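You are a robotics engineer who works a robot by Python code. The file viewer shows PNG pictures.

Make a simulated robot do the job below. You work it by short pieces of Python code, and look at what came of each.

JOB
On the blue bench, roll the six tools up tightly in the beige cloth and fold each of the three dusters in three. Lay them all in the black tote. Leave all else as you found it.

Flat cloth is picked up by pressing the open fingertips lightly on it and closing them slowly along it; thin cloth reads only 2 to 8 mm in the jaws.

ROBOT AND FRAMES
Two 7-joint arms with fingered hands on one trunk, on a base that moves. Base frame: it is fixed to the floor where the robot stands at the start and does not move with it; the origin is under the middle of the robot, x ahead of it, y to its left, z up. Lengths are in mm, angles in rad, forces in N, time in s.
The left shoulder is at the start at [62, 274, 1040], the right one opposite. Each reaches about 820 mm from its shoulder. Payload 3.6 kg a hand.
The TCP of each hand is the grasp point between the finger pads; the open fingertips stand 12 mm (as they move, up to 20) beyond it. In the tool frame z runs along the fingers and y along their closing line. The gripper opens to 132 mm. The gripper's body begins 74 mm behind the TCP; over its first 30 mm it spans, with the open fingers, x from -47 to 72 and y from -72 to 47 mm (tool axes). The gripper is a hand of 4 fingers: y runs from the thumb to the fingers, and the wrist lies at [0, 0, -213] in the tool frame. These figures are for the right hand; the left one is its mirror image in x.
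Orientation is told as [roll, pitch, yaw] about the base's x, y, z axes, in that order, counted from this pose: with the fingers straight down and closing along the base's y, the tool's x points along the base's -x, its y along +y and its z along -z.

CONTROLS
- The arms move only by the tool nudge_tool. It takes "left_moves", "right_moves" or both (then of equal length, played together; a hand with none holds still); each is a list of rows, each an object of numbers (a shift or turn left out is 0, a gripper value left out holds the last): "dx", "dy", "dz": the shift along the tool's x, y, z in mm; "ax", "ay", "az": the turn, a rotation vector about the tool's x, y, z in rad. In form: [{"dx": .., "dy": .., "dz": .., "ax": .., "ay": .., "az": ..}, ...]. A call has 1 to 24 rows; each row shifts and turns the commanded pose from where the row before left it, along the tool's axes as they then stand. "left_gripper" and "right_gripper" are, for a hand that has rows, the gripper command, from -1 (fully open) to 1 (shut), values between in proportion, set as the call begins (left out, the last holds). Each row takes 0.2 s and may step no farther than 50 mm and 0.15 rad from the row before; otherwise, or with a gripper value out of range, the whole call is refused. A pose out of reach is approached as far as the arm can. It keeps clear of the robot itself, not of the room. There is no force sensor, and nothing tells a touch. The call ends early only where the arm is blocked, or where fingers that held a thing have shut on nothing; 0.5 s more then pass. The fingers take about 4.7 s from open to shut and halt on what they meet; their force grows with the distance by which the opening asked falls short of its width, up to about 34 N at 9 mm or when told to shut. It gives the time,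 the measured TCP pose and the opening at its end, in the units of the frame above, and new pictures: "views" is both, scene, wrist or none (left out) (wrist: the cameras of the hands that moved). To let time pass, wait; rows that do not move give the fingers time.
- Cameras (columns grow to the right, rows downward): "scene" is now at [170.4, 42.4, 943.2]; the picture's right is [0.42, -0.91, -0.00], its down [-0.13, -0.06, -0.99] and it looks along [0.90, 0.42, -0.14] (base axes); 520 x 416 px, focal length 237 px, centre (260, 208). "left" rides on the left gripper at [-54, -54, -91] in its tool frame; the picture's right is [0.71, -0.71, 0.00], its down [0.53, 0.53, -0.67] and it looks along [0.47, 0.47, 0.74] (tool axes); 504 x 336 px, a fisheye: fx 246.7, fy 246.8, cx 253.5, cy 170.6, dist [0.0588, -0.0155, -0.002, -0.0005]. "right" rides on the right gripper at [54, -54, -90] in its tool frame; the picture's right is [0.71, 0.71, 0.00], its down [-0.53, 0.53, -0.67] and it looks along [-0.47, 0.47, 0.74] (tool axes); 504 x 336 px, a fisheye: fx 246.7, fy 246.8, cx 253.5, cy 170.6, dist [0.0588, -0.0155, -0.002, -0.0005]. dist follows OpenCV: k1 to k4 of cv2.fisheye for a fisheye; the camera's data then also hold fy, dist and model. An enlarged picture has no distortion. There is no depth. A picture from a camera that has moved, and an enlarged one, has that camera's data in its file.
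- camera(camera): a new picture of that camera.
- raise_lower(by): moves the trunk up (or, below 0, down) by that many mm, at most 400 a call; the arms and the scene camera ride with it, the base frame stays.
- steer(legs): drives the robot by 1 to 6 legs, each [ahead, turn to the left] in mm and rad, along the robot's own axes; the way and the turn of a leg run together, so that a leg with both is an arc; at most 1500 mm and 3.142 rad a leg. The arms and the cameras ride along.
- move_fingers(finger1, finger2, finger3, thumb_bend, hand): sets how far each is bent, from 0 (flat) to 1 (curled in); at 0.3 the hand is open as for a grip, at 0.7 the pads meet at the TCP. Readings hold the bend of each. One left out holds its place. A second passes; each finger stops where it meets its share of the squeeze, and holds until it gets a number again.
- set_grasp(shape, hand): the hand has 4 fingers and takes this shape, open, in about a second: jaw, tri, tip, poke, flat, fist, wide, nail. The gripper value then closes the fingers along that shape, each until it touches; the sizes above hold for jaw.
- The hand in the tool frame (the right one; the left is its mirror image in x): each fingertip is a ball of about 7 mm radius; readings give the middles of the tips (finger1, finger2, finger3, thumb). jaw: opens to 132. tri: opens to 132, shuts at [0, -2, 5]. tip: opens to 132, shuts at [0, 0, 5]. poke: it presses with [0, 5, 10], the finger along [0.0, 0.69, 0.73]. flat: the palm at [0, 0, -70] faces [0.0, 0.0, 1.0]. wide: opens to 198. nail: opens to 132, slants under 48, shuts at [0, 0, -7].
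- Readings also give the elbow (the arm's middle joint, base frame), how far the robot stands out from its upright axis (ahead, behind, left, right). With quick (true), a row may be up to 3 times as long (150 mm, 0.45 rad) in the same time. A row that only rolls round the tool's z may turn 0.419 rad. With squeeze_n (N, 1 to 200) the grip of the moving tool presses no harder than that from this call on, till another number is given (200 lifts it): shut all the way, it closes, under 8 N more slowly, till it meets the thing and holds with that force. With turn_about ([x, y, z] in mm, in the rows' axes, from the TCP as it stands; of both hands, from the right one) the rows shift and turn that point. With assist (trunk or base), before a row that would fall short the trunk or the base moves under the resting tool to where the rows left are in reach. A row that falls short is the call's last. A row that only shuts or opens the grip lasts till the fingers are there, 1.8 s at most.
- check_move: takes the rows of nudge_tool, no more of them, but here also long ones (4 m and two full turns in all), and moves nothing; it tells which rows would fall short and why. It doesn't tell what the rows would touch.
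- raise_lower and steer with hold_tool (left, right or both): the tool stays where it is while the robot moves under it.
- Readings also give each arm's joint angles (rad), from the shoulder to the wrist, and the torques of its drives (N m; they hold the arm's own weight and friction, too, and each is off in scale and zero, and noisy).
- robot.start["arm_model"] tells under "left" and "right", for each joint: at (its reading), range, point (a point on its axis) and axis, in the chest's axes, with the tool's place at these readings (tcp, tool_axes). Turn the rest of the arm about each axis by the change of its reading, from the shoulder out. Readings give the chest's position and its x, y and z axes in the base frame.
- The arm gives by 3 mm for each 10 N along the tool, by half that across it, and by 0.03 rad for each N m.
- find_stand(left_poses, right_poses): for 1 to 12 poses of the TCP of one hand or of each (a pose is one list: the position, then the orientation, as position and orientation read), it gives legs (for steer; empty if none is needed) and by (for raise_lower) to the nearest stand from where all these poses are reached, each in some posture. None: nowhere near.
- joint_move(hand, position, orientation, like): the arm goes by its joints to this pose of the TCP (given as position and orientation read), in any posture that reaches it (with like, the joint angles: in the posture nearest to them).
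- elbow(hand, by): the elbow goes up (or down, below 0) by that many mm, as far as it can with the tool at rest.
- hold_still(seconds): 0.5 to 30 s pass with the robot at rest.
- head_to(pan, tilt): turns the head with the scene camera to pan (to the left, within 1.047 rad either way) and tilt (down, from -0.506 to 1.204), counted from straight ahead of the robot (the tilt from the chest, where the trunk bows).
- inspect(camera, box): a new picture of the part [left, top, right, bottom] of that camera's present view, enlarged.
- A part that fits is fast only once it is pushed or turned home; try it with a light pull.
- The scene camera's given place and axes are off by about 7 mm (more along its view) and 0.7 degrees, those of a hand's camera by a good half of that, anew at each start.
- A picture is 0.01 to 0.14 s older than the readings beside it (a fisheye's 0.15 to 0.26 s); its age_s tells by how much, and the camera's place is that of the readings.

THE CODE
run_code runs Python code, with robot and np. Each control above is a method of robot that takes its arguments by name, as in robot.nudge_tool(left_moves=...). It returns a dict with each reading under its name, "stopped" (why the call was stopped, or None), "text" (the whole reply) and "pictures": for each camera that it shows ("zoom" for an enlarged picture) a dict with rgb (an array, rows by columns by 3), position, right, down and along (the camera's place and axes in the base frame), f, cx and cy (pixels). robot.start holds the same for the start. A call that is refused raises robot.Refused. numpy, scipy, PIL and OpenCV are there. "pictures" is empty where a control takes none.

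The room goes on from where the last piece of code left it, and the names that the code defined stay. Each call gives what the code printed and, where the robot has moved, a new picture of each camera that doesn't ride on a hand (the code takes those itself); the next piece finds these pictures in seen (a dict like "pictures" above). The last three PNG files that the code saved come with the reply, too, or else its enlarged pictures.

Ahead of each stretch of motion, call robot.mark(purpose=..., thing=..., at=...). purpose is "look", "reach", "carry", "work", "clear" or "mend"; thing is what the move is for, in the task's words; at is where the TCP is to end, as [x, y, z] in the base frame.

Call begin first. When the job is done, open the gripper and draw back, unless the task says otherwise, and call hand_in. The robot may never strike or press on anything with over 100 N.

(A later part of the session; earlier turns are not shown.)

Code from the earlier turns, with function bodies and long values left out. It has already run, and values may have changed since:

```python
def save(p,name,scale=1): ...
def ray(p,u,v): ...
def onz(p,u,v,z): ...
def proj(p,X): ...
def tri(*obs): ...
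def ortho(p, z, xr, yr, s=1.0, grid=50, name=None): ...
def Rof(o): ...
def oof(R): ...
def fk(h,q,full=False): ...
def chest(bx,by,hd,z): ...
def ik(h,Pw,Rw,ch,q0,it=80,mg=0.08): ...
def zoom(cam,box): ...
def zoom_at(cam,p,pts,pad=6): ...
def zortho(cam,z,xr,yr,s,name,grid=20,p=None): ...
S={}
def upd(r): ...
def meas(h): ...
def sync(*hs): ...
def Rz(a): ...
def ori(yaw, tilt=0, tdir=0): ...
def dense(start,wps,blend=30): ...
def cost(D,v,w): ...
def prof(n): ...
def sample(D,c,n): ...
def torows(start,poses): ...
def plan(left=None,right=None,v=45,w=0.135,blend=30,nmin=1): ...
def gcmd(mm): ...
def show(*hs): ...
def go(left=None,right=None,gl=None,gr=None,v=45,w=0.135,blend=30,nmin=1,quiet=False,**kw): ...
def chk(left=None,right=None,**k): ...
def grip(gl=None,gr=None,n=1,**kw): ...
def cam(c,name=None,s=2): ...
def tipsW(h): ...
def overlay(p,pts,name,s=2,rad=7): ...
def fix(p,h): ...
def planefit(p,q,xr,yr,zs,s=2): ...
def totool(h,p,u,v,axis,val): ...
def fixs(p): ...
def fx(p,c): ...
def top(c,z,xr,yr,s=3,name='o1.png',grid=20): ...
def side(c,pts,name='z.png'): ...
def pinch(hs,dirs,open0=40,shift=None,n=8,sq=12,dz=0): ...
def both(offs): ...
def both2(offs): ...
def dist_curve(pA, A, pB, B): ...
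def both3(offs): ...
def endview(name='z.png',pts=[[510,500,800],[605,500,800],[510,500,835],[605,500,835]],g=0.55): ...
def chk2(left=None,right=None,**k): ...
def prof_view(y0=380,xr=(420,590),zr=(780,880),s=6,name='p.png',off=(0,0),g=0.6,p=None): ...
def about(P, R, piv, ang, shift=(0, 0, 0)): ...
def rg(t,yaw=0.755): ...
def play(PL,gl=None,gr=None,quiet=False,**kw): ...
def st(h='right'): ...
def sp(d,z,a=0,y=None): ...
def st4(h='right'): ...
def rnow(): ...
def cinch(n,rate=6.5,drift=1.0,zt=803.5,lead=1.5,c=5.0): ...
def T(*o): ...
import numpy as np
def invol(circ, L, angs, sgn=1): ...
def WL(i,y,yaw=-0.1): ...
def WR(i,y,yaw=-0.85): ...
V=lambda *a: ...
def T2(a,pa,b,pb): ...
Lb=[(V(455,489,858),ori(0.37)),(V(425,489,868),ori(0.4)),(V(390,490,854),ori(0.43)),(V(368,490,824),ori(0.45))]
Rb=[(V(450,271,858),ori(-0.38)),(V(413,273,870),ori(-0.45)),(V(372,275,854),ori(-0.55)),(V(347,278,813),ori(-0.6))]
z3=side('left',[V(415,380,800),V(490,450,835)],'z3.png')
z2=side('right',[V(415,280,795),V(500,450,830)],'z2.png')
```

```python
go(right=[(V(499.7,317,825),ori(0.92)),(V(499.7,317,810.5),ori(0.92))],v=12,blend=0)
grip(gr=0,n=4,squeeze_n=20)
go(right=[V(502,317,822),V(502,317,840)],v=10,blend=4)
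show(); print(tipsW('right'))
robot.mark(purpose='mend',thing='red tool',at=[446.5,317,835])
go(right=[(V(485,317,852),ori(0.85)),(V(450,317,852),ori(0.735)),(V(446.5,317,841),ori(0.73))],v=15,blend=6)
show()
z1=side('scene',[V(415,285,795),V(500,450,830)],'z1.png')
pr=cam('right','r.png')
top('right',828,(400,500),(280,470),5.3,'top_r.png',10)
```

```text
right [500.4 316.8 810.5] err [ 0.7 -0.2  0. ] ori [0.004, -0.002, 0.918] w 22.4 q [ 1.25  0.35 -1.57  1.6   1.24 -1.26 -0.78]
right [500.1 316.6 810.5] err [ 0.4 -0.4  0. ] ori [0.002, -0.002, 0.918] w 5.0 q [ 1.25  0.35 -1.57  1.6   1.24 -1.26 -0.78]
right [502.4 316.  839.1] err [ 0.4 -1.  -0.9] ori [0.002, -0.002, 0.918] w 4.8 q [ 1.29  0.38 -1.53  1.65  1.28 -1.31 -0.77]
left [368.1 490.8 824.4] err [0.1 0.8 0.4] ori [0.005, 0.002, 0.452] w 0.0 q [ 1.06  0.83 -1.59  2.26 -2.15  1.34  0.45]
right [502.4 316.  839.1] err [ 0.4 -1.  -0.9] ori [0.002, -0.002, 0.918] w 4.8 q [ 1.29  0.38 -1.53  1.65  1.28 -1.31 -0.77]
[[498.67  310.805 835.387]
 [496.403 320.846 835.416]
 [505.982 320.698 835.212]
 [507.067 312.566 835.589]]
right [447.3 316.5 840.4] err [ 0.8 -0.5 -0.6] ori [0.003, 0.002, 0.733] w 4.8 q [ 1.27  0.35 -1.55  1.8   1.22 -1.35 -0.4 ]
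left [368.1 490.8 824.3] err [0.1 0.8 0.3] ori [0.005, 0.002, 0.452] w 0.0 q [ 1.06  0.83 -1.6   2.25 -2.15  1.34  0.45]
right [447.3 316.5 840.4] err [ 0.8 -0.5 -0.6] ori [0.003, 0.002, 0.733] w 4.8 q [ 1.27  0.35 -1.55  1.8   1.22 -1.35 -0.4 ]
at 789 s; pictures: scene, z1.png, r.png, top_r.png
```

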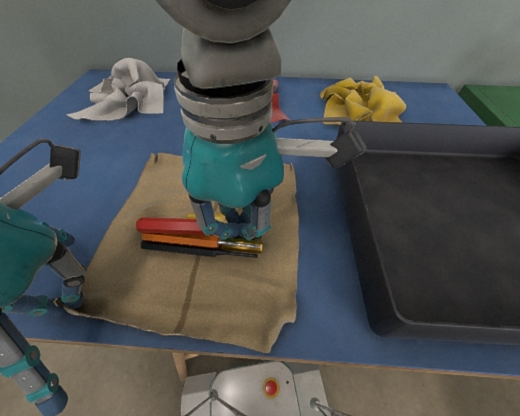

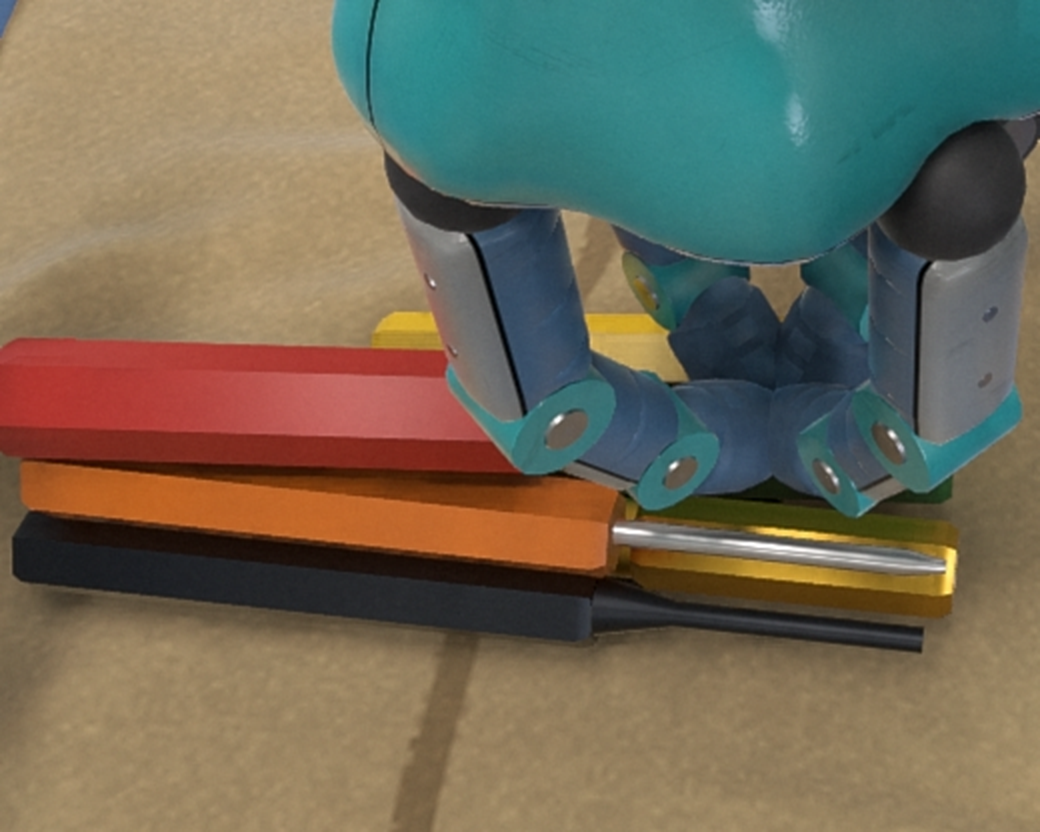

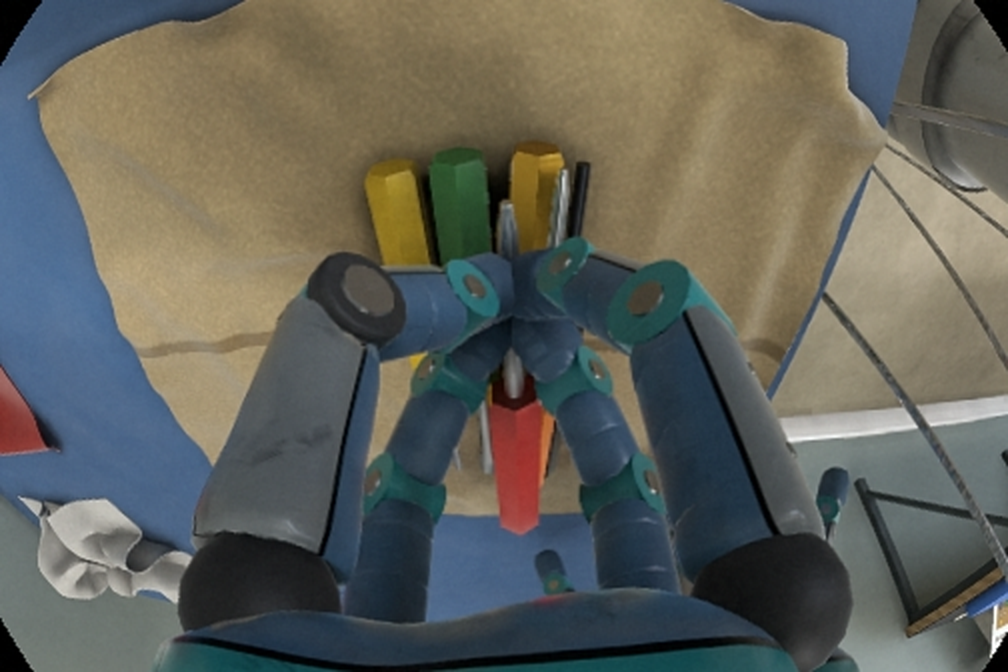

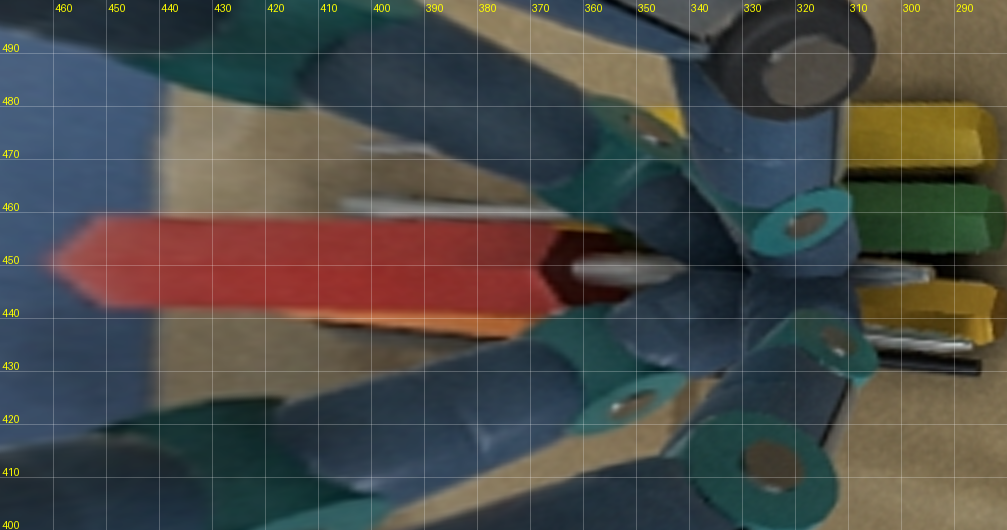

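```python
go(right=[(V(470,317,848),ori(0.7)),(V(503,317,840),ori(0.68)),(V(503,317,813),ori(0.68))],v=20,blend=8)
go(right=[V(490,317,813)],v=4)
show()
z1=side('scene',[V(415,285,795),V(500,450,830)],'z1.png')
go(right=[V(494,317,816),V(494,317,842),(V(452,317,846),ori(0.65)),(V(449.5,317,834),ori(0.645))],v=15,blend=6)
show()
z1=side('scene',[V(415,285,795),V(500,450,830)],'z2.png')
pr=cam('right','r.png')
```

```text
right [503.4 316.9 813.3] err [ 0.4 -0.1  0.3] ori [-0.002, 0.0, 0.684] w 4.8 q [ 1.24  0.35 -1.55  1.59  1.24 -1.29 -0.56]
right [491.  316.9 813.1] err [ 1.  -0.1  0.1] ori [-0.002, 0.002, 0.682] w 4.8 q [ 1.23  0.34 -1.55  1.62  1.22 -1.3  -0.52]
left [368.1 490.8 824.4] err [0.1 0.8 0.4] ori [0.005, 0.002, 0.452] w 0.0 q [ 1.06  0.83 -1.6   2.25 -2.15  1.34  0.45]
right [491.  316.9 813.1] err [ 1.  -0.1  0.1] ori [-0.002, 0.002, 0.682] w 4.8 q [ 1.23  0.34 -1.55  1.62  1.22 -1.3  -0.52]
right [450.1 316.2 833.1] err [ 0.6 -0.8 -0.9] ori [-0.002, 0.004, 0.649] w 2.0 q [ 1.24  0.35 -1.54  1.78  1.2  -1.36 -0.34]
left [368.1 490.8 824.4] err [0.1 0.8 0.4] ori [0.005, 0.002, 0.452] w 0.0 q [ 1.06  0.83 -1.6   2.25 -2.15  1.34  0.45]
right [450.1 316.2 833.1] err [ 0.6 -0.8 -0.9] ori [-0.002, 0.004, 0.649] w 2.0 q [ 1.24  0.35 -1.54  1.78  1.2  -1.36 -0.34]
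at 794 s; pictures: scene, z1.png, z2.png, r.png
```

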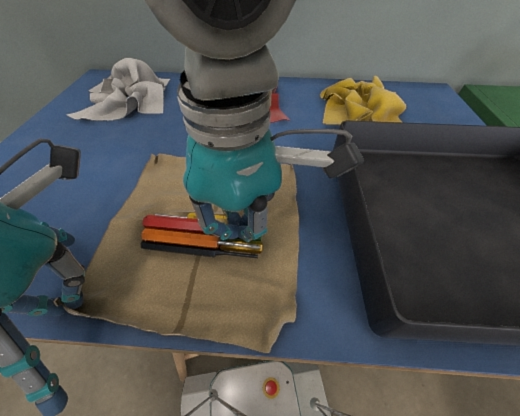

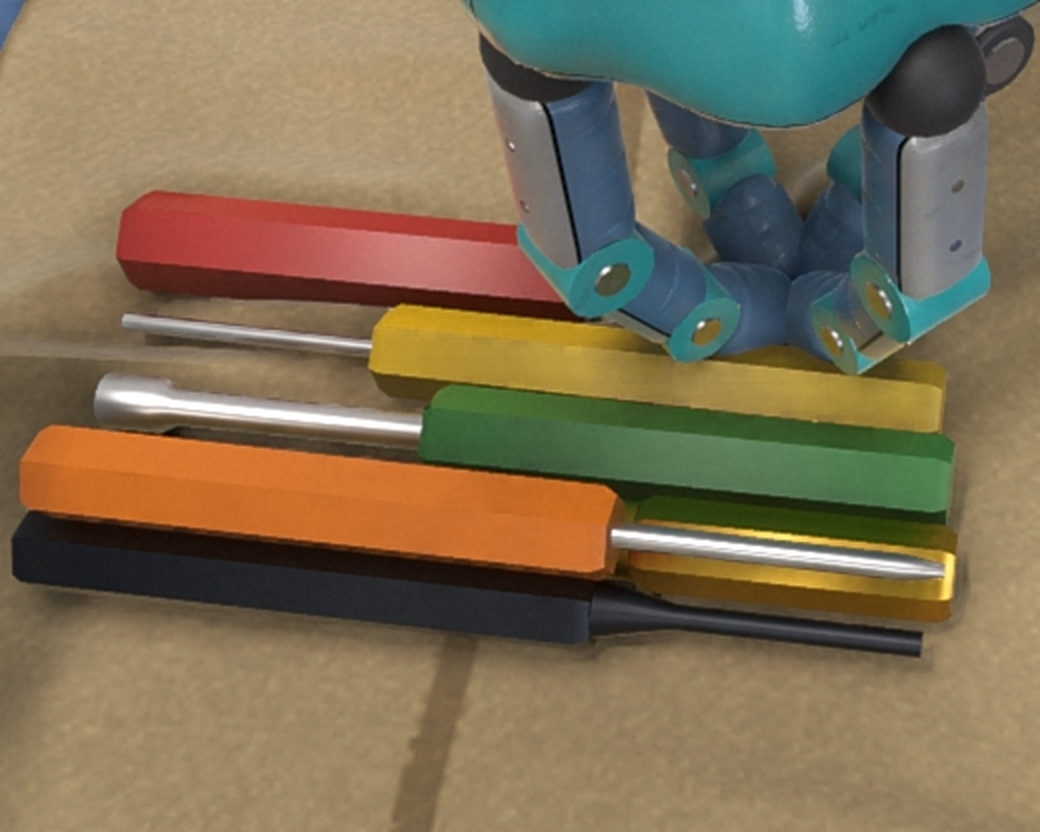

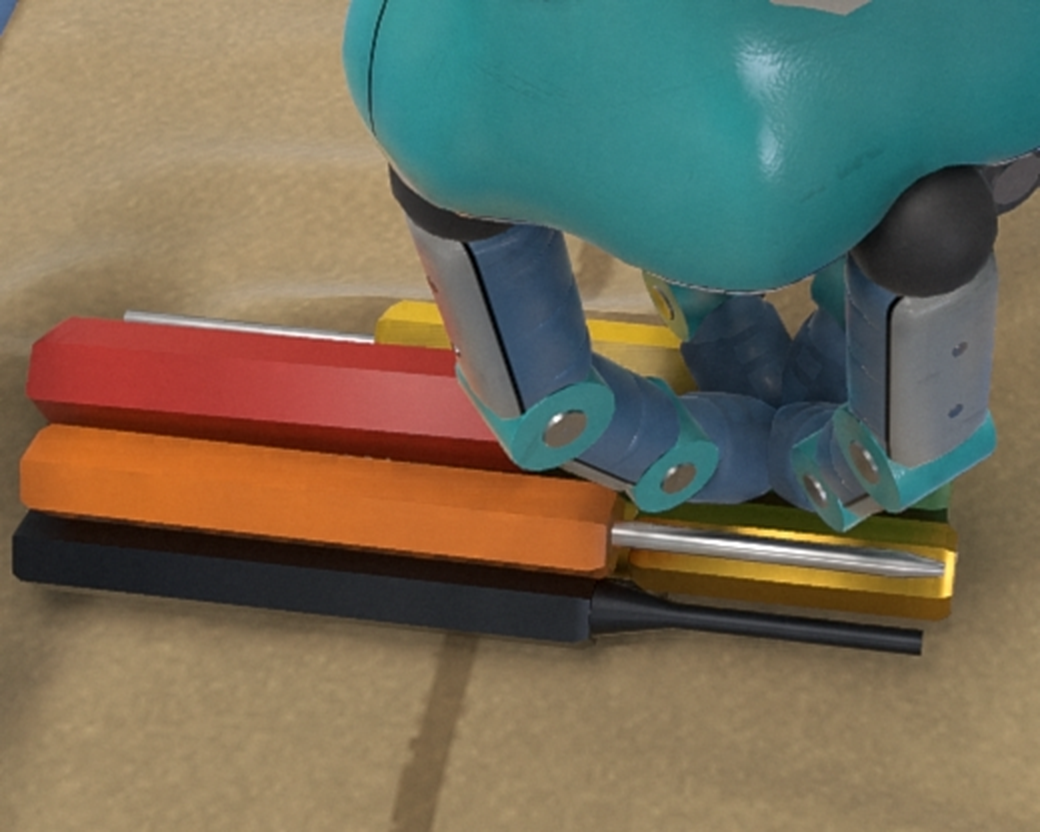

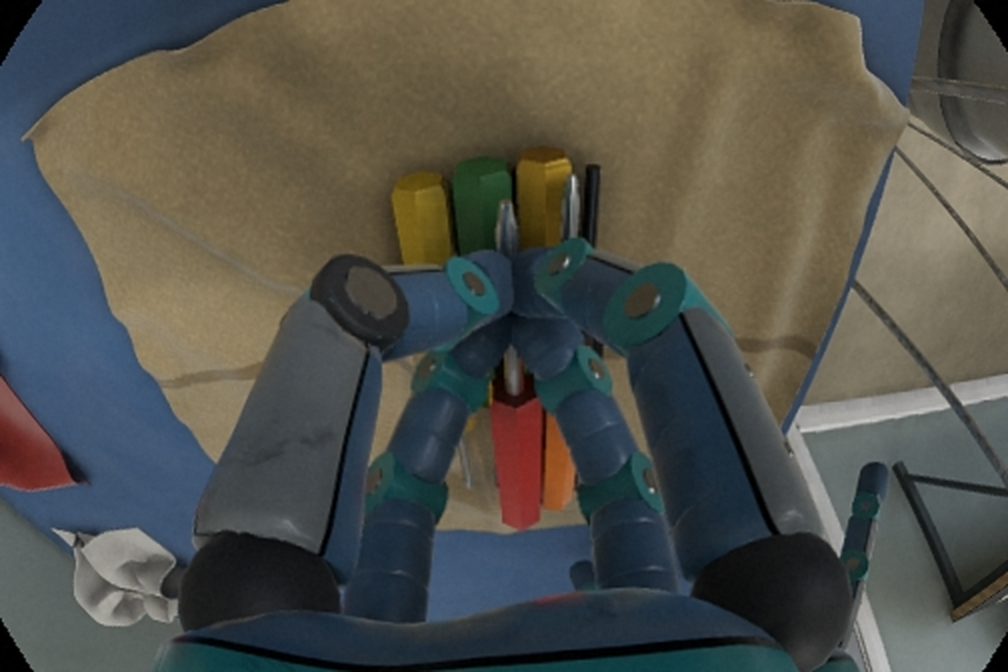

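```python
go(right=[V(449.5,317,831)],v=4)
grip(gr=18,n=2)
go(right=[V(449.5,315,850),(V(400,270,890),ori(0.0))],v=25,blend=10)
upd(robot.set_grasp(shape='tip',hand='right'))
robot.mark(purpose='reach',thing='beige cloth',at=[345,279,809])
go(right=[(V(370,275,872),ori(-0.3)),(V(346,278,848),ori(-0.6))],gr=28,v=10,blend=10)
show()
top('scene',808,(390,540),(230,510),3.6,'top_s.png',10)
top('right',799,(305,405),(230,330),7,'top_r.png',10)
z2=side('right',[V(415,280,795),V(500,450,830)],'z2.png')
```

```text
right [449.6 316.7 830.5] err [ 0.1 -0.3 -0.5] ori [-0.002, 0.004, 0.649] w 2.0 q [ 1.24  0.34 -1.55  1.78  1.19 -1.35 -0.34]
right [450.5 316.8 830.2] err [ 1.  -0.2 -0.8] ori [-0.002, 0.004, 0.649] w 17.8 q [ 1.24  0.34 -1.55  1.77  1.19 -1.35 -0.34]
right [400.7 269.  889.7] err [ 0.7 -1.  -0.3] ori [-0.002, -0.002, 0.003] w 17.8 q [ 1.21  0.47 -1.44  2.15  1.19 -1.54  0.49]
right [347.1 276.9 847.3] err [ 1.1 -1.1 -0.7] ori [-0.004, -0.002, -0.599] w 28.8 q [ 1.03  0.34 -1.49  2.15  1.   -1.63  1.17]
left [368.  490.8 824.4] err [0.  0.8 0.4] ori [0.005, 0.002, 0.452] w 0.0 q [ 1.06  0.83 -1.6   2.25 -2.15  1.34  0.45]
right [347.1 276.9 847.3] err [ 1.1 -1.1 -0.7] ori [-0.004, -0.002, -0.599] w 28.8 q [ 1.03  0.34 -1.49  2.15  1.   -1.63  1.17]
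at 801 s; pictures: scene, top_s.png, top_r.png, z2.png
```

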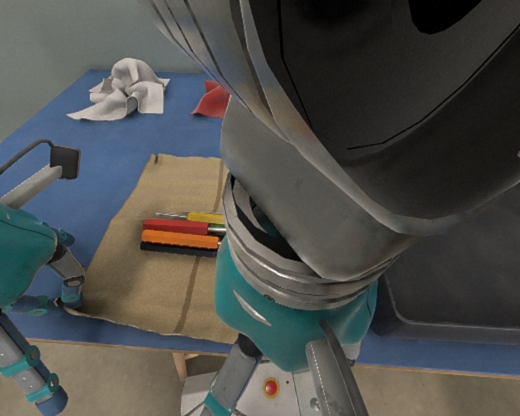

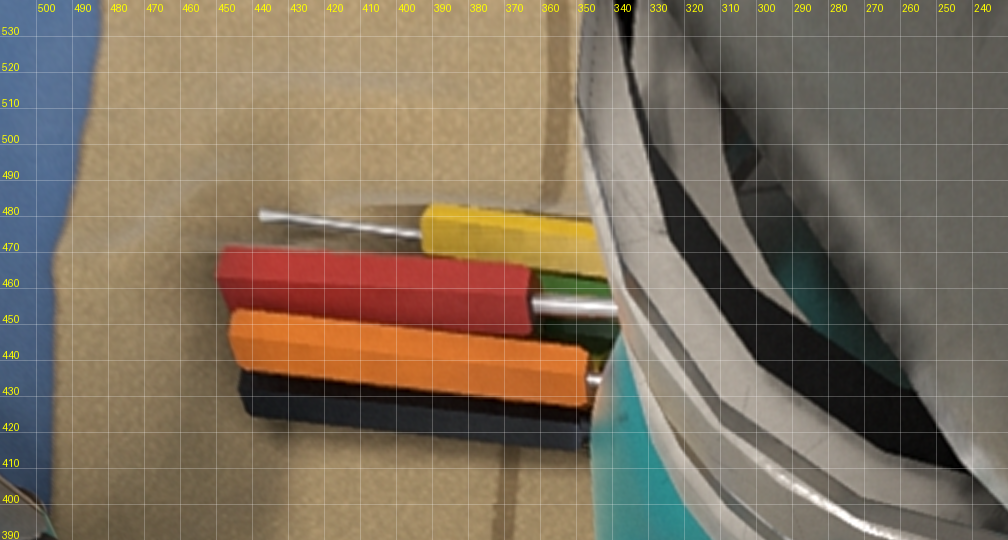

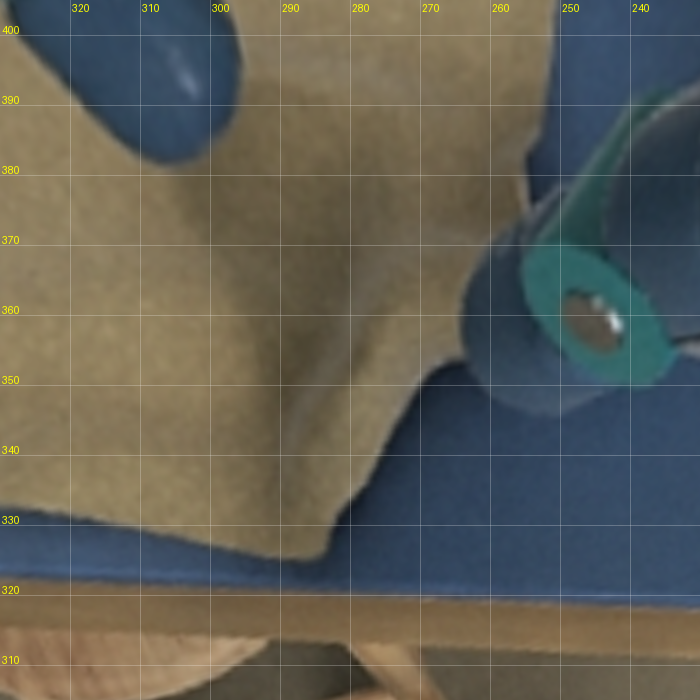

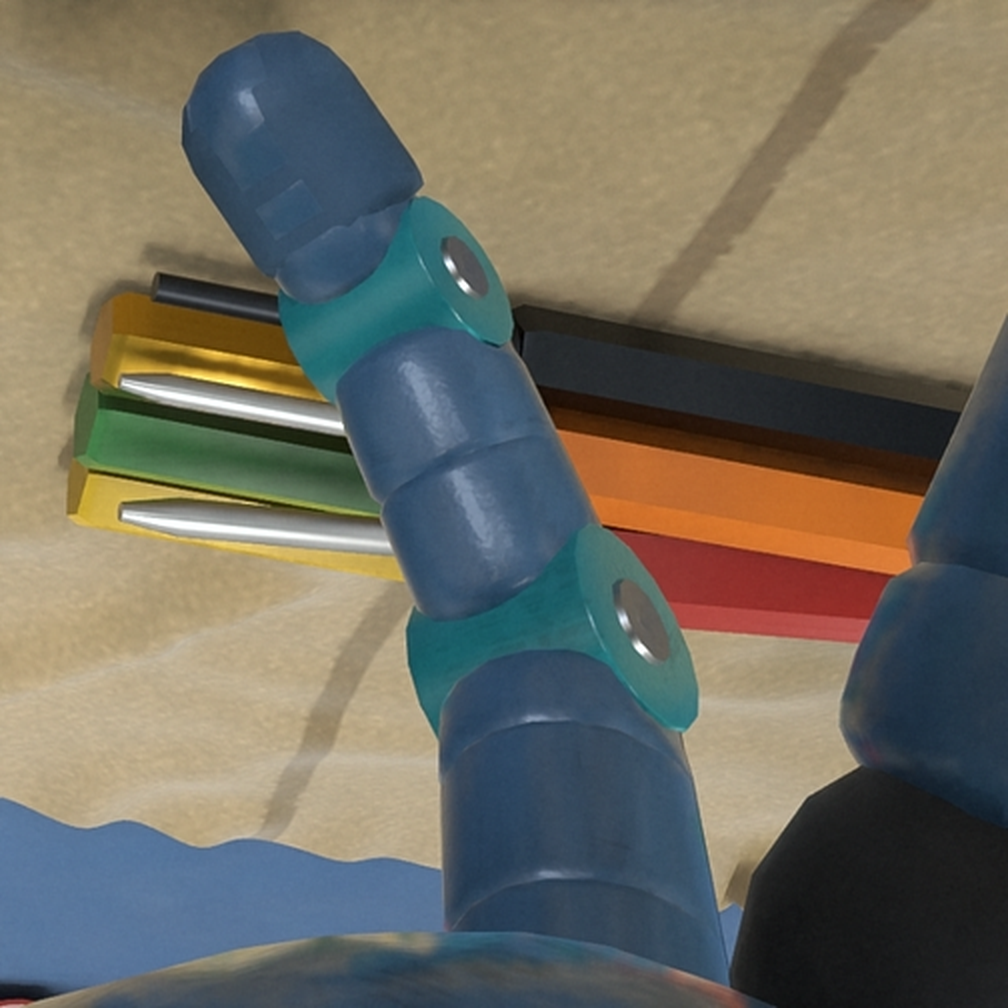

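```python
go(right=[V(346,282,825),V(346,282,809)],v=15,blend=0)
grip(gr=0,n=6,squeeze_n=12)
robot.mark(purpose='work',thing='beige cloth',at=[468,488,840])
go(left=[V(374,490,834)],right=[V(354,279,830)],v=10)
pr=cam('right','r0.png')
circ=[(432,6,7),(440,17,8),(454,22,9.3),(480,7,8.3)]
angs=np.radians([35,50,70,90,110,130,150,170])
IL=invol(circ,62,angs,1); IR=invol(circ,69,angs,1)
n=len(angs)
Lp=[(V(IL[i][0]+9,490-1.0*i/(n-1),807.5+IL[i][1]),ori(0.45-0.1*i/(n-1))) for i in range(n)]
Rp=[(V(IR[i][0]-7,276-5*i/(n-1),803+IR[i][1]),ori(-0.6+0.25*i/(n-1))) for i in range(n)]
print(np.round([p[0] for p in Lp]),np.round([p[0] for p in Rp]),S['right_bend'])
```

```text
right [346.9 281.1 808.9] err [ 0.9 -0.9 -0.1] ori [-0.002, -0.002, -0.595] w 29.0 q [ 0.98  0.32 -1.56  2.06  0.92 -1.56  1.13]
right [347.5 281.7 809.4] err [ 1.5 -0.3  0.4] ori [0.0, -0.002, -0.595] w 0.6 q [ 0.98  0.32 -1.55  2.06  0.92 -1.56  1.13]
left [374.5 489.9 834.2] err [ 0.5 -0.1  0.2] ori [0.003, 0.002, 0.452] w 0.0 q [ 1.08  0.83 -1.58  2.26 -2.11  1.35  0.44]
right [355.1 278.2 829.3] err [ 1.1 -0.8 -0.7] ori [-0.004, -0.002, -0.595] w 0.6 q [ 1.01  0.35 -1.51  2.1   0.97 -1.59  1.13]
[[390. 490. 841.]
 [400. 490. 852.]
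 [416. 490. 861.]
 [434. 490. 865.]
 [451. 489. 862.]
 [464. 489. 854.]
 [471. 489. 846.]
 [473. 489. 841.]] [[368. 276. 840.]
 [379. 275. 853.]
 [398. 275. 863.]
 [418. 274. 867.]
 [437. 273. 864.]
 [452. 272. 855.]
 [461. 272. 845.]
 [464. 271. 837.]] [0.28, 0.68, 0.28, 0.7]
at 807 s; pictures: scene, r0.png
```

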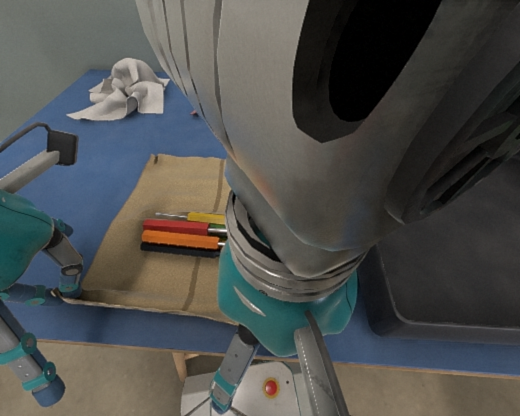

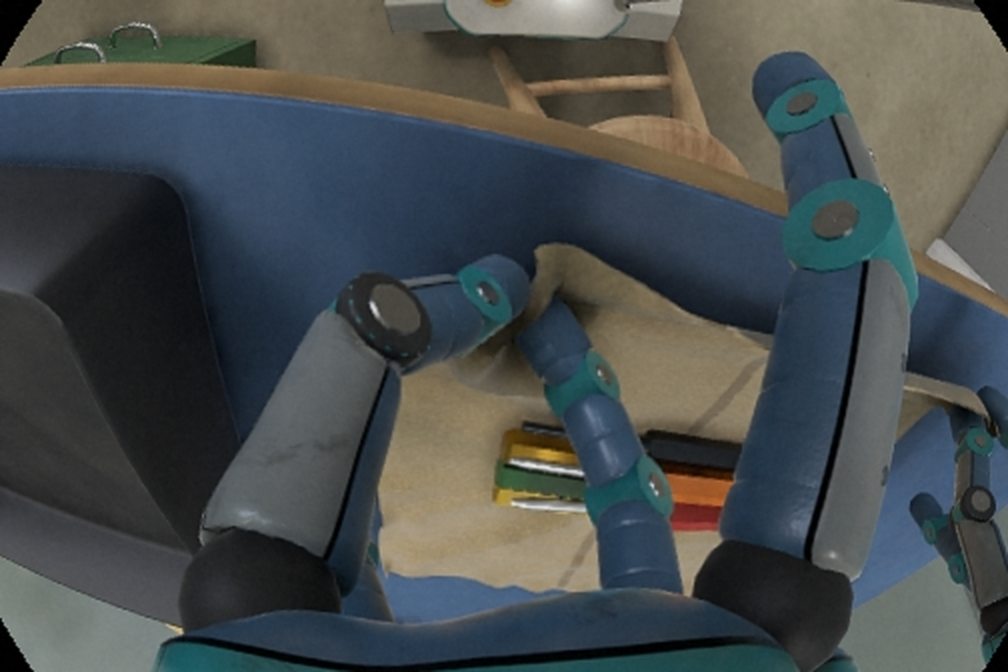

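```python
Lp=[(p-V(2.5*i/(n-1),0,0),R) for i,(p,R) in enumerate(Lp)]
Rp=[(p+V(0,2,0),R) for i,(p,R) in enumerate(Rp)]
go(left=Lp,right=Rp,v=12,blend=6)
show()
top('scene',810,(380,520),(220,530),3.3,'top_s.png',10)
pl=cam('left','l.png'); pr=cam('right','r.png')
```

```text
left [471.1 488.6 840.9] err [ 0.7 -0.4  0.2] ori [0.002, 0.006, 0.351] w 0.0 q [ 1.17  0.76 -1.51  1.93 -1.92  1.29  0.07]
right [464.7 273.1 837.1] err [ 0.9  0.1 -0.3] ori [0.0, 0.002, -0.347] w 0.6 q [ 1.11  0.48 -1.42  1.89  1.12 -1.46  0.56]
left [471.1 488.6 840.9] err [ 0.7 -0.4  0.2] ori [0.002, 0.006, 0.351] w 0.0 q [ 1.17  0.76 -1.51  1.93 -1.92  1.29  0.07]
right [464.7 273.1 837.1] err [ 0.9  0.1 -0.3] ori [0.0, 0.002, -0.347] w 0.6 q [ 1.11  0.48 -1.42  1.89  1.12 -1.46  0.56]
at 810 s; pictures: scene, top_s.png, l.png, r.png
```

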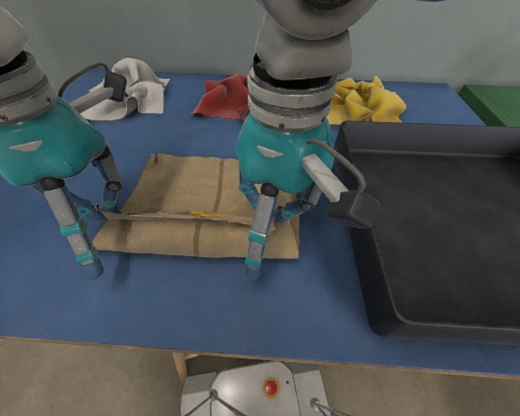

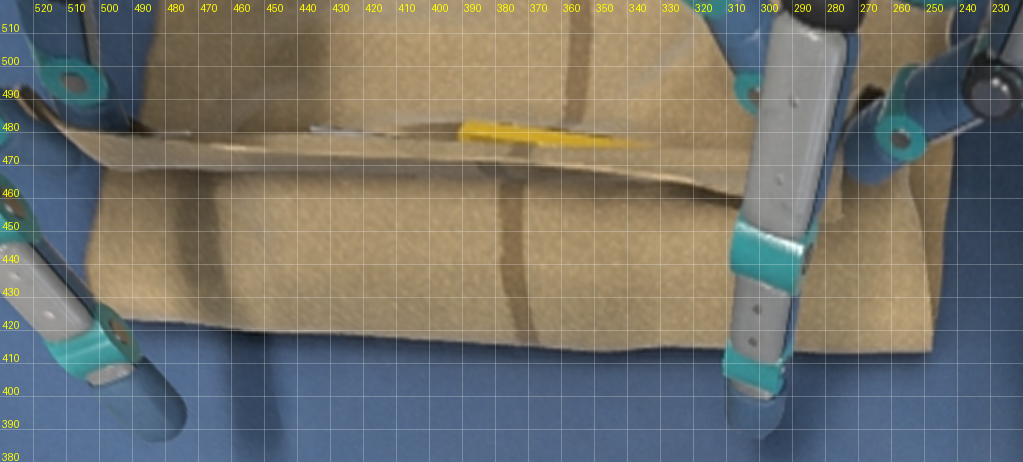

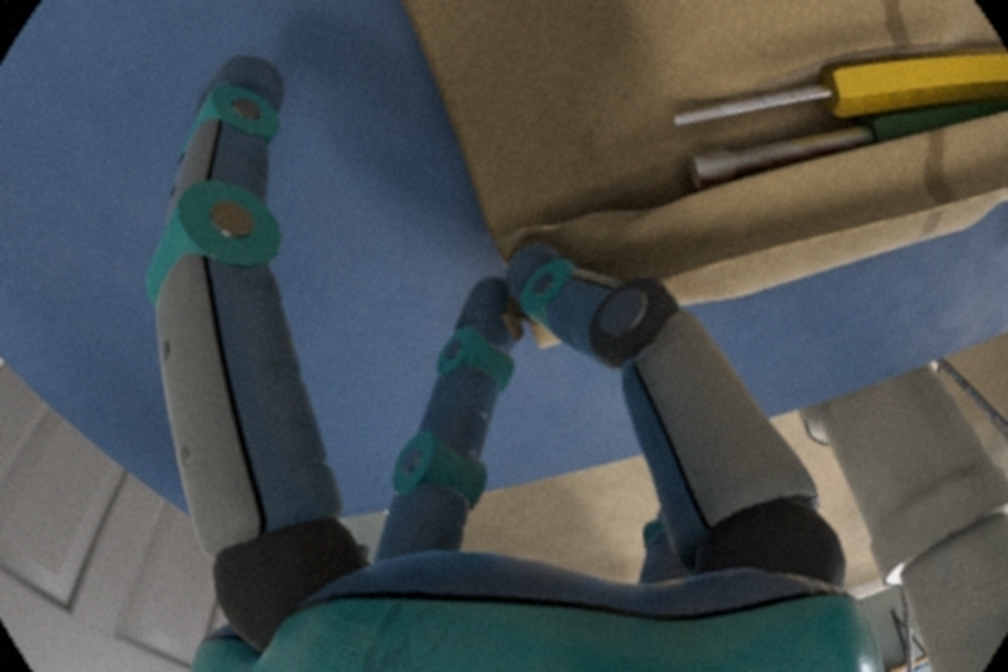

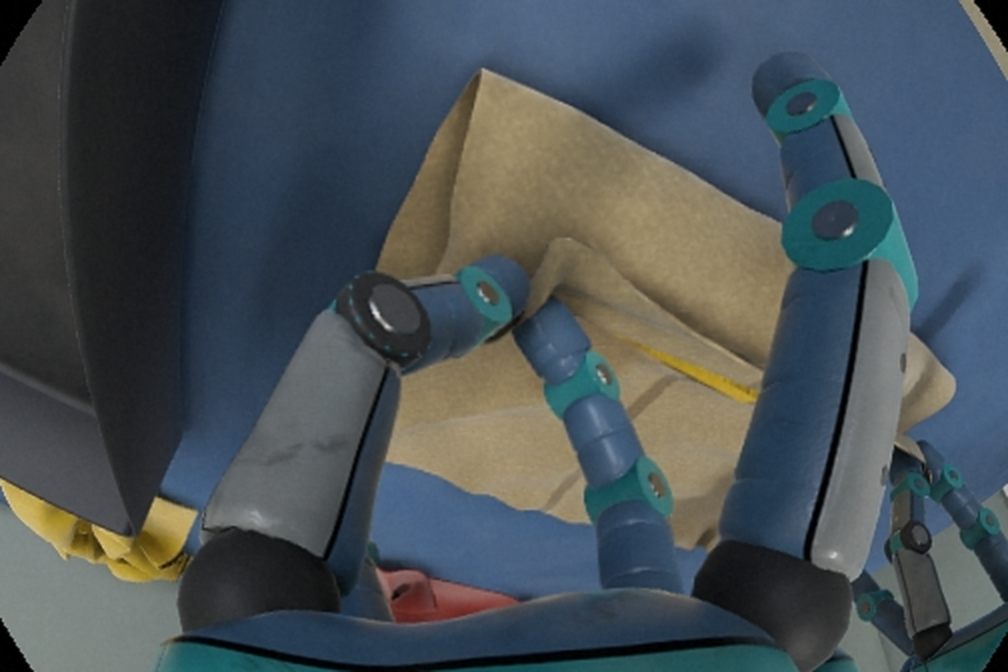

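```python
go(left=[(V(473,488,836),ori(0.5))],right=[(V(468,272,833),ori(-0.45))],v=5)
grip(gl=22,gr=22,n=2)
go(left=[V(488,490,832),V(500,496,845),V(495,510,880)],right=[V(484,270,829),V(498,265,842),V(492,255,880)],v=14,blend=6)
show()
top('scene',815,(380,540),(220,530),3.3,'top_s.png',10)
pl=cam('left','l.png'); pr=cam('right','r.png')
```

```text
left [473.3 487.9 835.4] err [ 0.3 -0.1 -0.6] ori [0.005, 0.004, 0.497] w 0.0 q [ 1.15  0.75 -1.49  1.91 -1.93  1.3   0.21]
right [469.5 272.  832.7] err [ 1.5  0.  -0.3] ori [-0.002, -0.003, -0.451] w 0.6 q [ 1.11  0.48 -1.43  1.87  1.12 -1.45  0.66]
left [473.3 488.3 835.9] err [ 0.3  0.3 -0.1] ori [0.005, 0.004, 0.497] w 22.6 q [ 1.15  0.75 -1.49  1.91 -1.93  1.3   0.21]
right [469.  271.2 832.5] err [ 1.  -0.8 -0.5] ori [-0.002, -0.003, -0.448] w 23.4 q [ 1.11  0.48 -1.43  1.87  1.12 -1.45  0.65]
left [495.9 510.  879.9] err [ 0.9  0.  -0.1] ori [0.004, 0.003, 0.495] w 22.4 q [ 1.23  0.83 -1.45  1.92 -1.81  1.32  0.12]
right [493.9 254.  879.8] err [ 1.9 -1.  -0.2] ori [-0.002, -0.003, -0.45] w 23.4 q [ 1.17  0.58 -1.35  1.93  1.22 -1.5   0.61]
left [495.9 510.  879.9] err [ 0.9  0.  -0.1] ori [0.004, 0.003, 0.495] w 22.4 q [ 1.23  0.83 -1.45  1.92 -1.81  1.32  0.12]
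right [493.9 254.  879.8] err [ 1.9 -1.  -0.2] ori [-0.002, -0.003, -0.45] w 23.4 q [ 1.17  0.58 -1.35  1.93  1.22 -1.5   0.61]
at 814 s; pictures: scene, top_s.png, l.png, r.png
```

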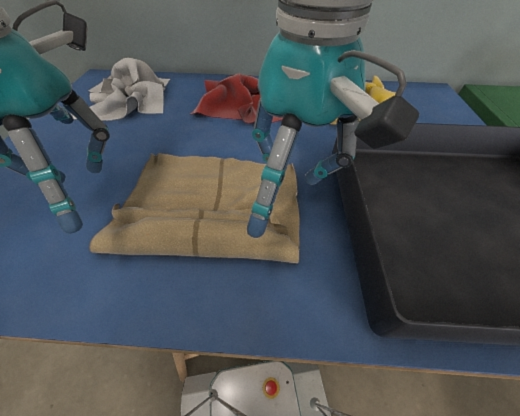

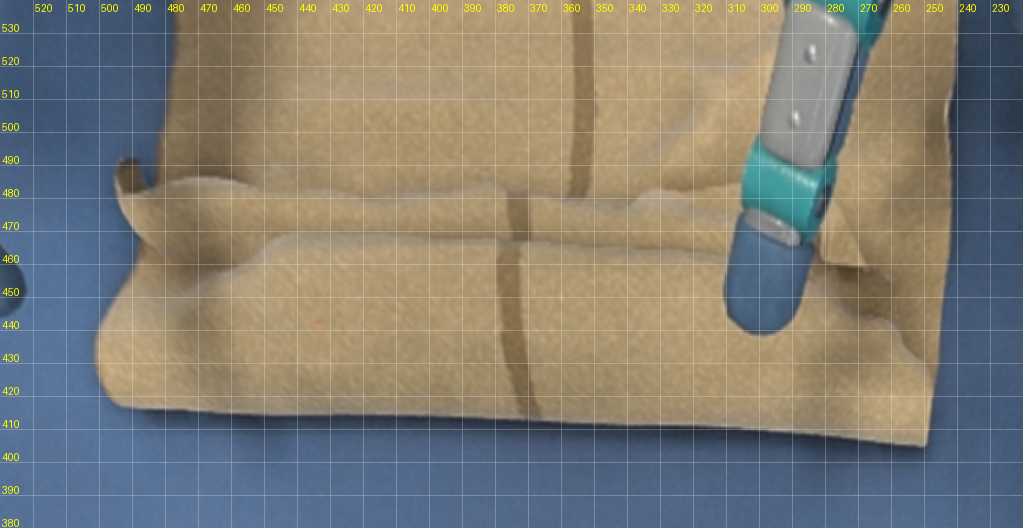

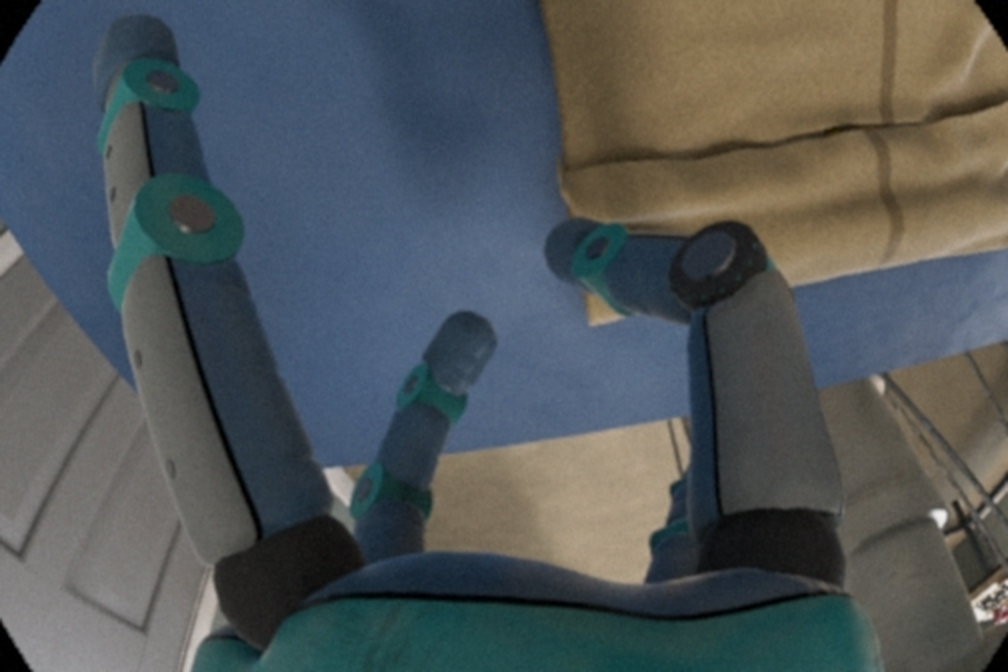

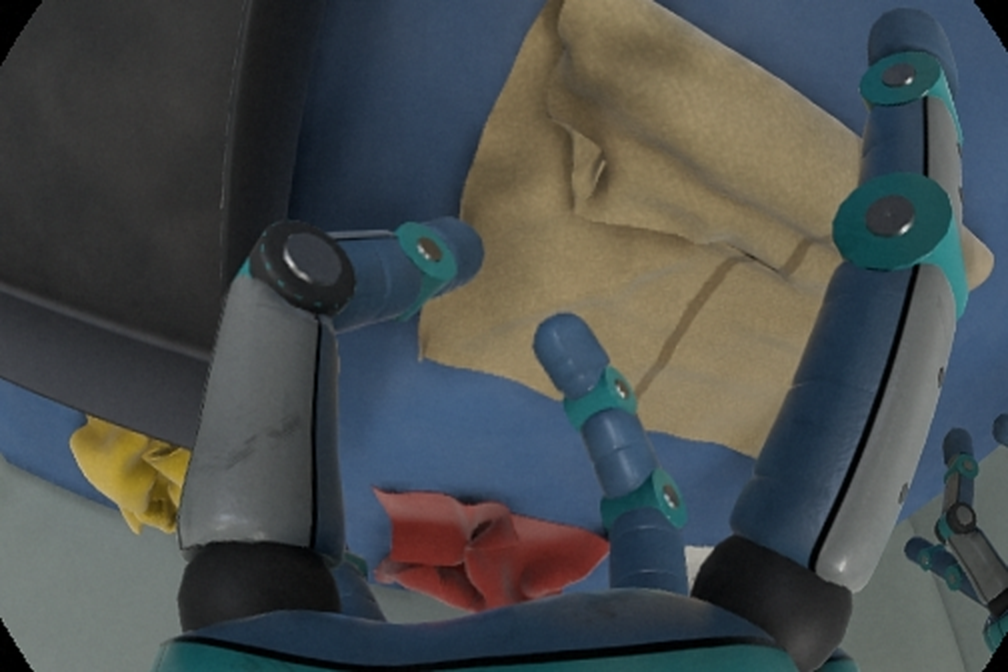

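```python
robot.mark(purpose='reach',thing='beige cloth',at=[585,255,809])
Lp=[(V(560,495,875),ori(0.0)),(V(607,478,850),ori(-0.3))]
Rp=[(V(545,255,875),ori(0.0)),(V(585,255,848),ori(0.3))]
print(chk2(Lp,Rp))
go(left=Lp,right=Rp,gl=26,gr=26,v=25,blend=12)
show()
top('left',804,(550,650),(430,530),7,'top_l.png',10)
top('right',799,(530,630),(210,310),7,'top_r.png',10)
top('scene',810,(380,640),(220,530),3.3,'top_s.png',20)
```

```text
every row is in reach
left [607.8 477.9 848.8] err [ 0.8 -0.1 -1.2] ori [0.0, 0.007, -0.298] w 26.2 q [ 1.3   0.52 -1.47  1.3  -1.7   1.27 -0.98]
right [586.4 254.7 847.4] err [ 1.4 -0.3 -0.6] ori [-0.005, 0.002, 0.298] w 27.2 q [ 1.22  0.54 -1.4   1.54  1.3  -1.35 -0.46]
left [607.8 477.9 848.8] err [ 0.8 -0.1 -1.2] ori [0.0, 0.007, -0.298] w 26.2 q [ 1.3   0.52 -1.47  1.3  -1.7   1.27 -0.98]
right [586.4 254.7 847.4] err [ 1.4 -0.3 -0.6] ori [-0.005, 0.002, 0.298] w 27.2 q [ 1.22  0.54 -1.4   1.54  1.3  -1.35 -0.46]
at 816 s; pictures: scene, top_l.png, top_r.png, top_s.png
```

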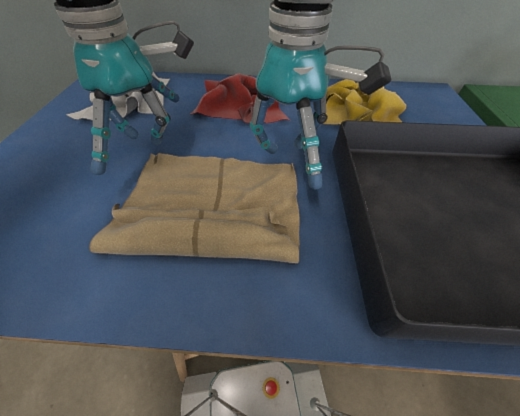

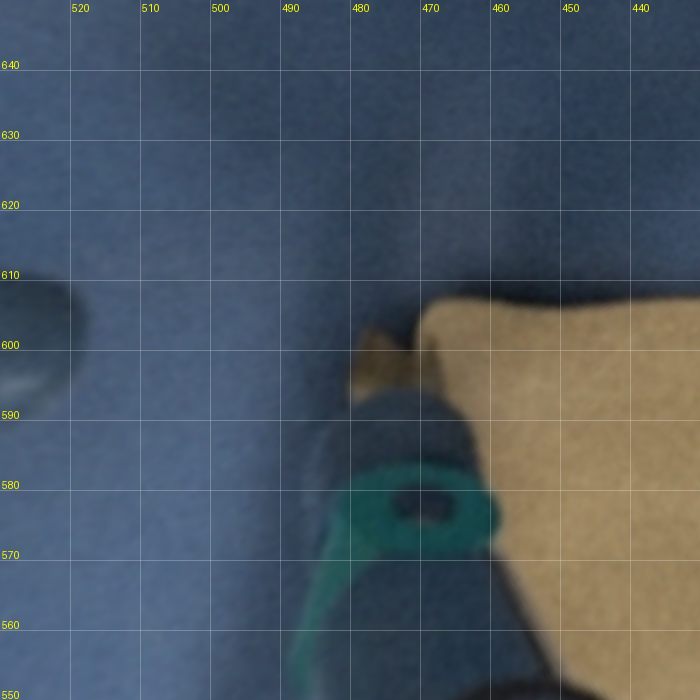

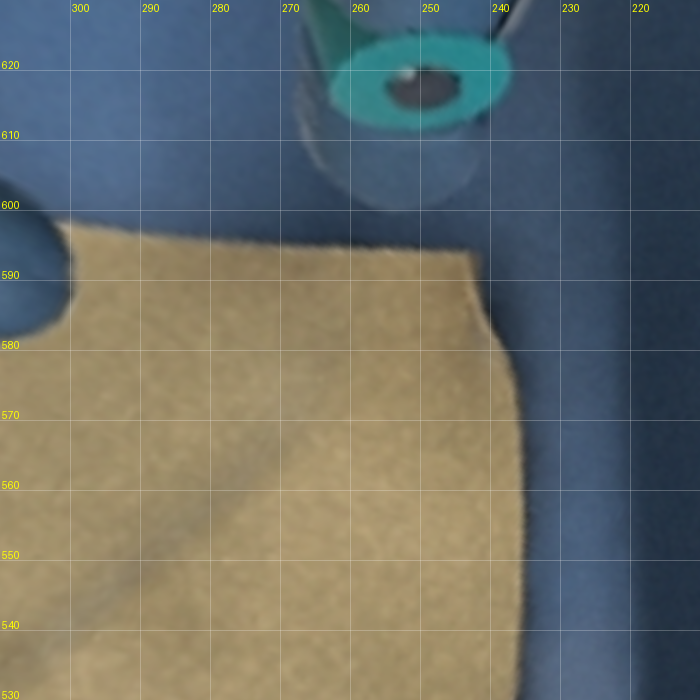

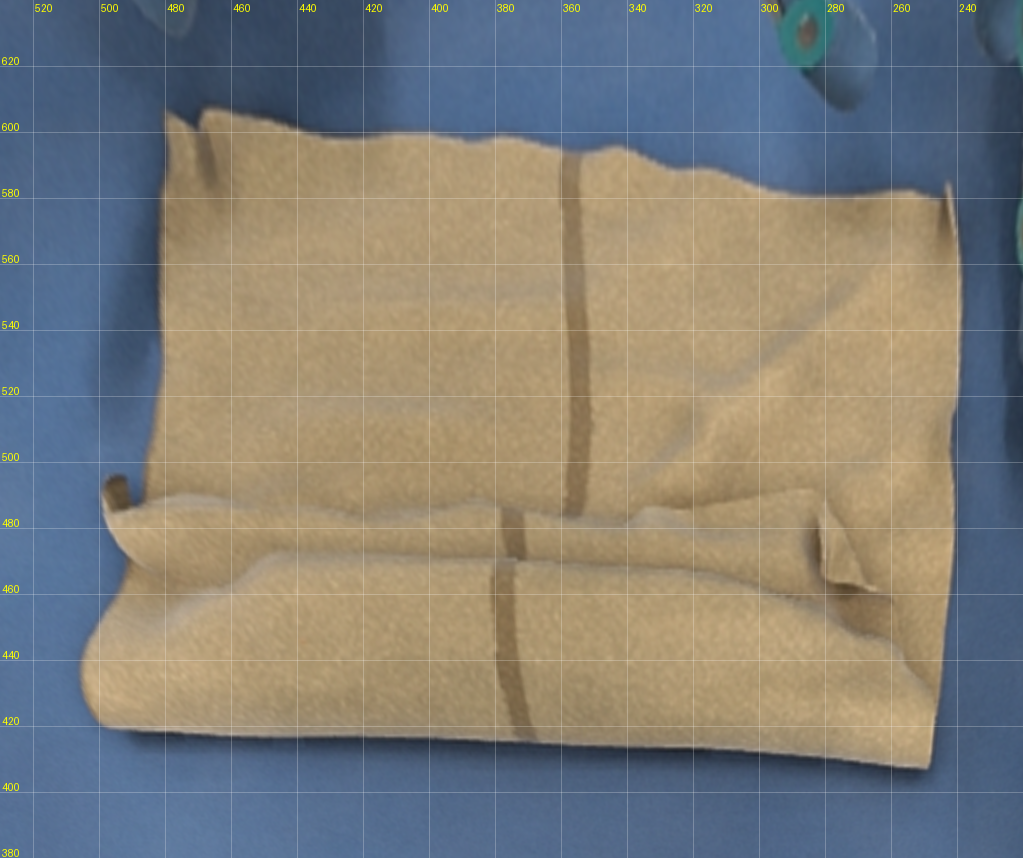

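```python
go(left=[V(597,473,830),V(597,473,814)],right=[V(583,249,826),V(583,249,809)],v=15,blend=0)
grip(gl=0,gr=0,n=6,squeeze_n=12)
robot.mark(purpose='work',thing='beige cloth',at=[425,485,822])
go(left=[V(590,474,835)],right=[V(576,249,831)],v=10)
show(); print(S['left_bend'],S['right_bend'])
pl=cam('left','l.png'); pr=cam('right','r.png')
circ2=[(480,7,9),(454,22,11),(440,17,9.5),(432,6,9)]
angs=np.radians([30,45,60,75,90,105,120,135,150,170,190,210,230])
print(np.round(invol(circ2,106,angs,-1),0))
```

```text
left [597.  472.5 815.2] err [ 0.  -0.5  1.2] ori [0.0, 0.005, -0.297] w 26.6 q [ 1.24  0.49 -1.5   1.28 -1.74  1.22 -0.96]
right [584.2 248.5 809.8] err [ 1.2 -0.5  0.8] ori [-0.005, -0.002, 0.298] w 27.4 q [ 1.17  0.51 -1.45  1.48  1.26 -1.28 -0.47]
left [597.2 473.4 814.3] err [0.2 0.4 0.3] ori [0.002, 0.003, -0.297] w 4.8 q [ 1.24  0.49 -1.5   1.28 -1.74  1.22 -0.96]
right [584.4 248.2 809. ] err [ 1.4 -0.8  0. ] ori [-0.003, 0.0, 0.298] w 4.0 q [ 1.17  0.52 -1.45  1.48  1.26 -1.28 -0.48]
left [590.1 474.3 833.8] err [ 0.1  0.3 -1.2] ori [0.002, 0.005, -0.297] w 4.8 q [ 1.27  0.53 -1.49  1.36 -1.74  1.24 -0.92]
right [577.7 248.9 831.1] err [ 1.7 -0.1  0.1] ori [-0.002, 0.0, 0.297] w 4.0 q [ 1.19  0.55 -1.43  1.56  1.27 -1.32 -0.44]
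left [590.1 474.3 833.8] err [ 0.1  0.3 -1.2] ori [0.002, 0.005, -0.297] w 4.8 q [ 1.27  0.53 -1.49  1.36 -1.74  1.24 -0.92]
right [577.7 248.9 831.1] err [ 1.7 -0.1  0.1] ori [-0.002, 0.0, 0.297] w 4.0 q [ 1.19  0.55 -1.43  1.56  1.27 -1.32 -0.44]
[0.27, 0.73, 0.17, 0.65] [0.28, 0.67, 0.18, 0.7]
[[572.  50. 101.]
 [556.  71.  99.]
 [536.  86.  97.]
 [513.  96.  94.]
 [489.  99.  92.]
 [466.  96.  90.]
 [444.  87.  87.]
 [426.  73.  85.]
 [414.  58.  52.]
 [408.  41.  49.]
 [408.  25.  45.]
 [413.  12.  26.]
 [418.   6.  23.]]
at 822 s; pictures: scene, l.png, r.png
```

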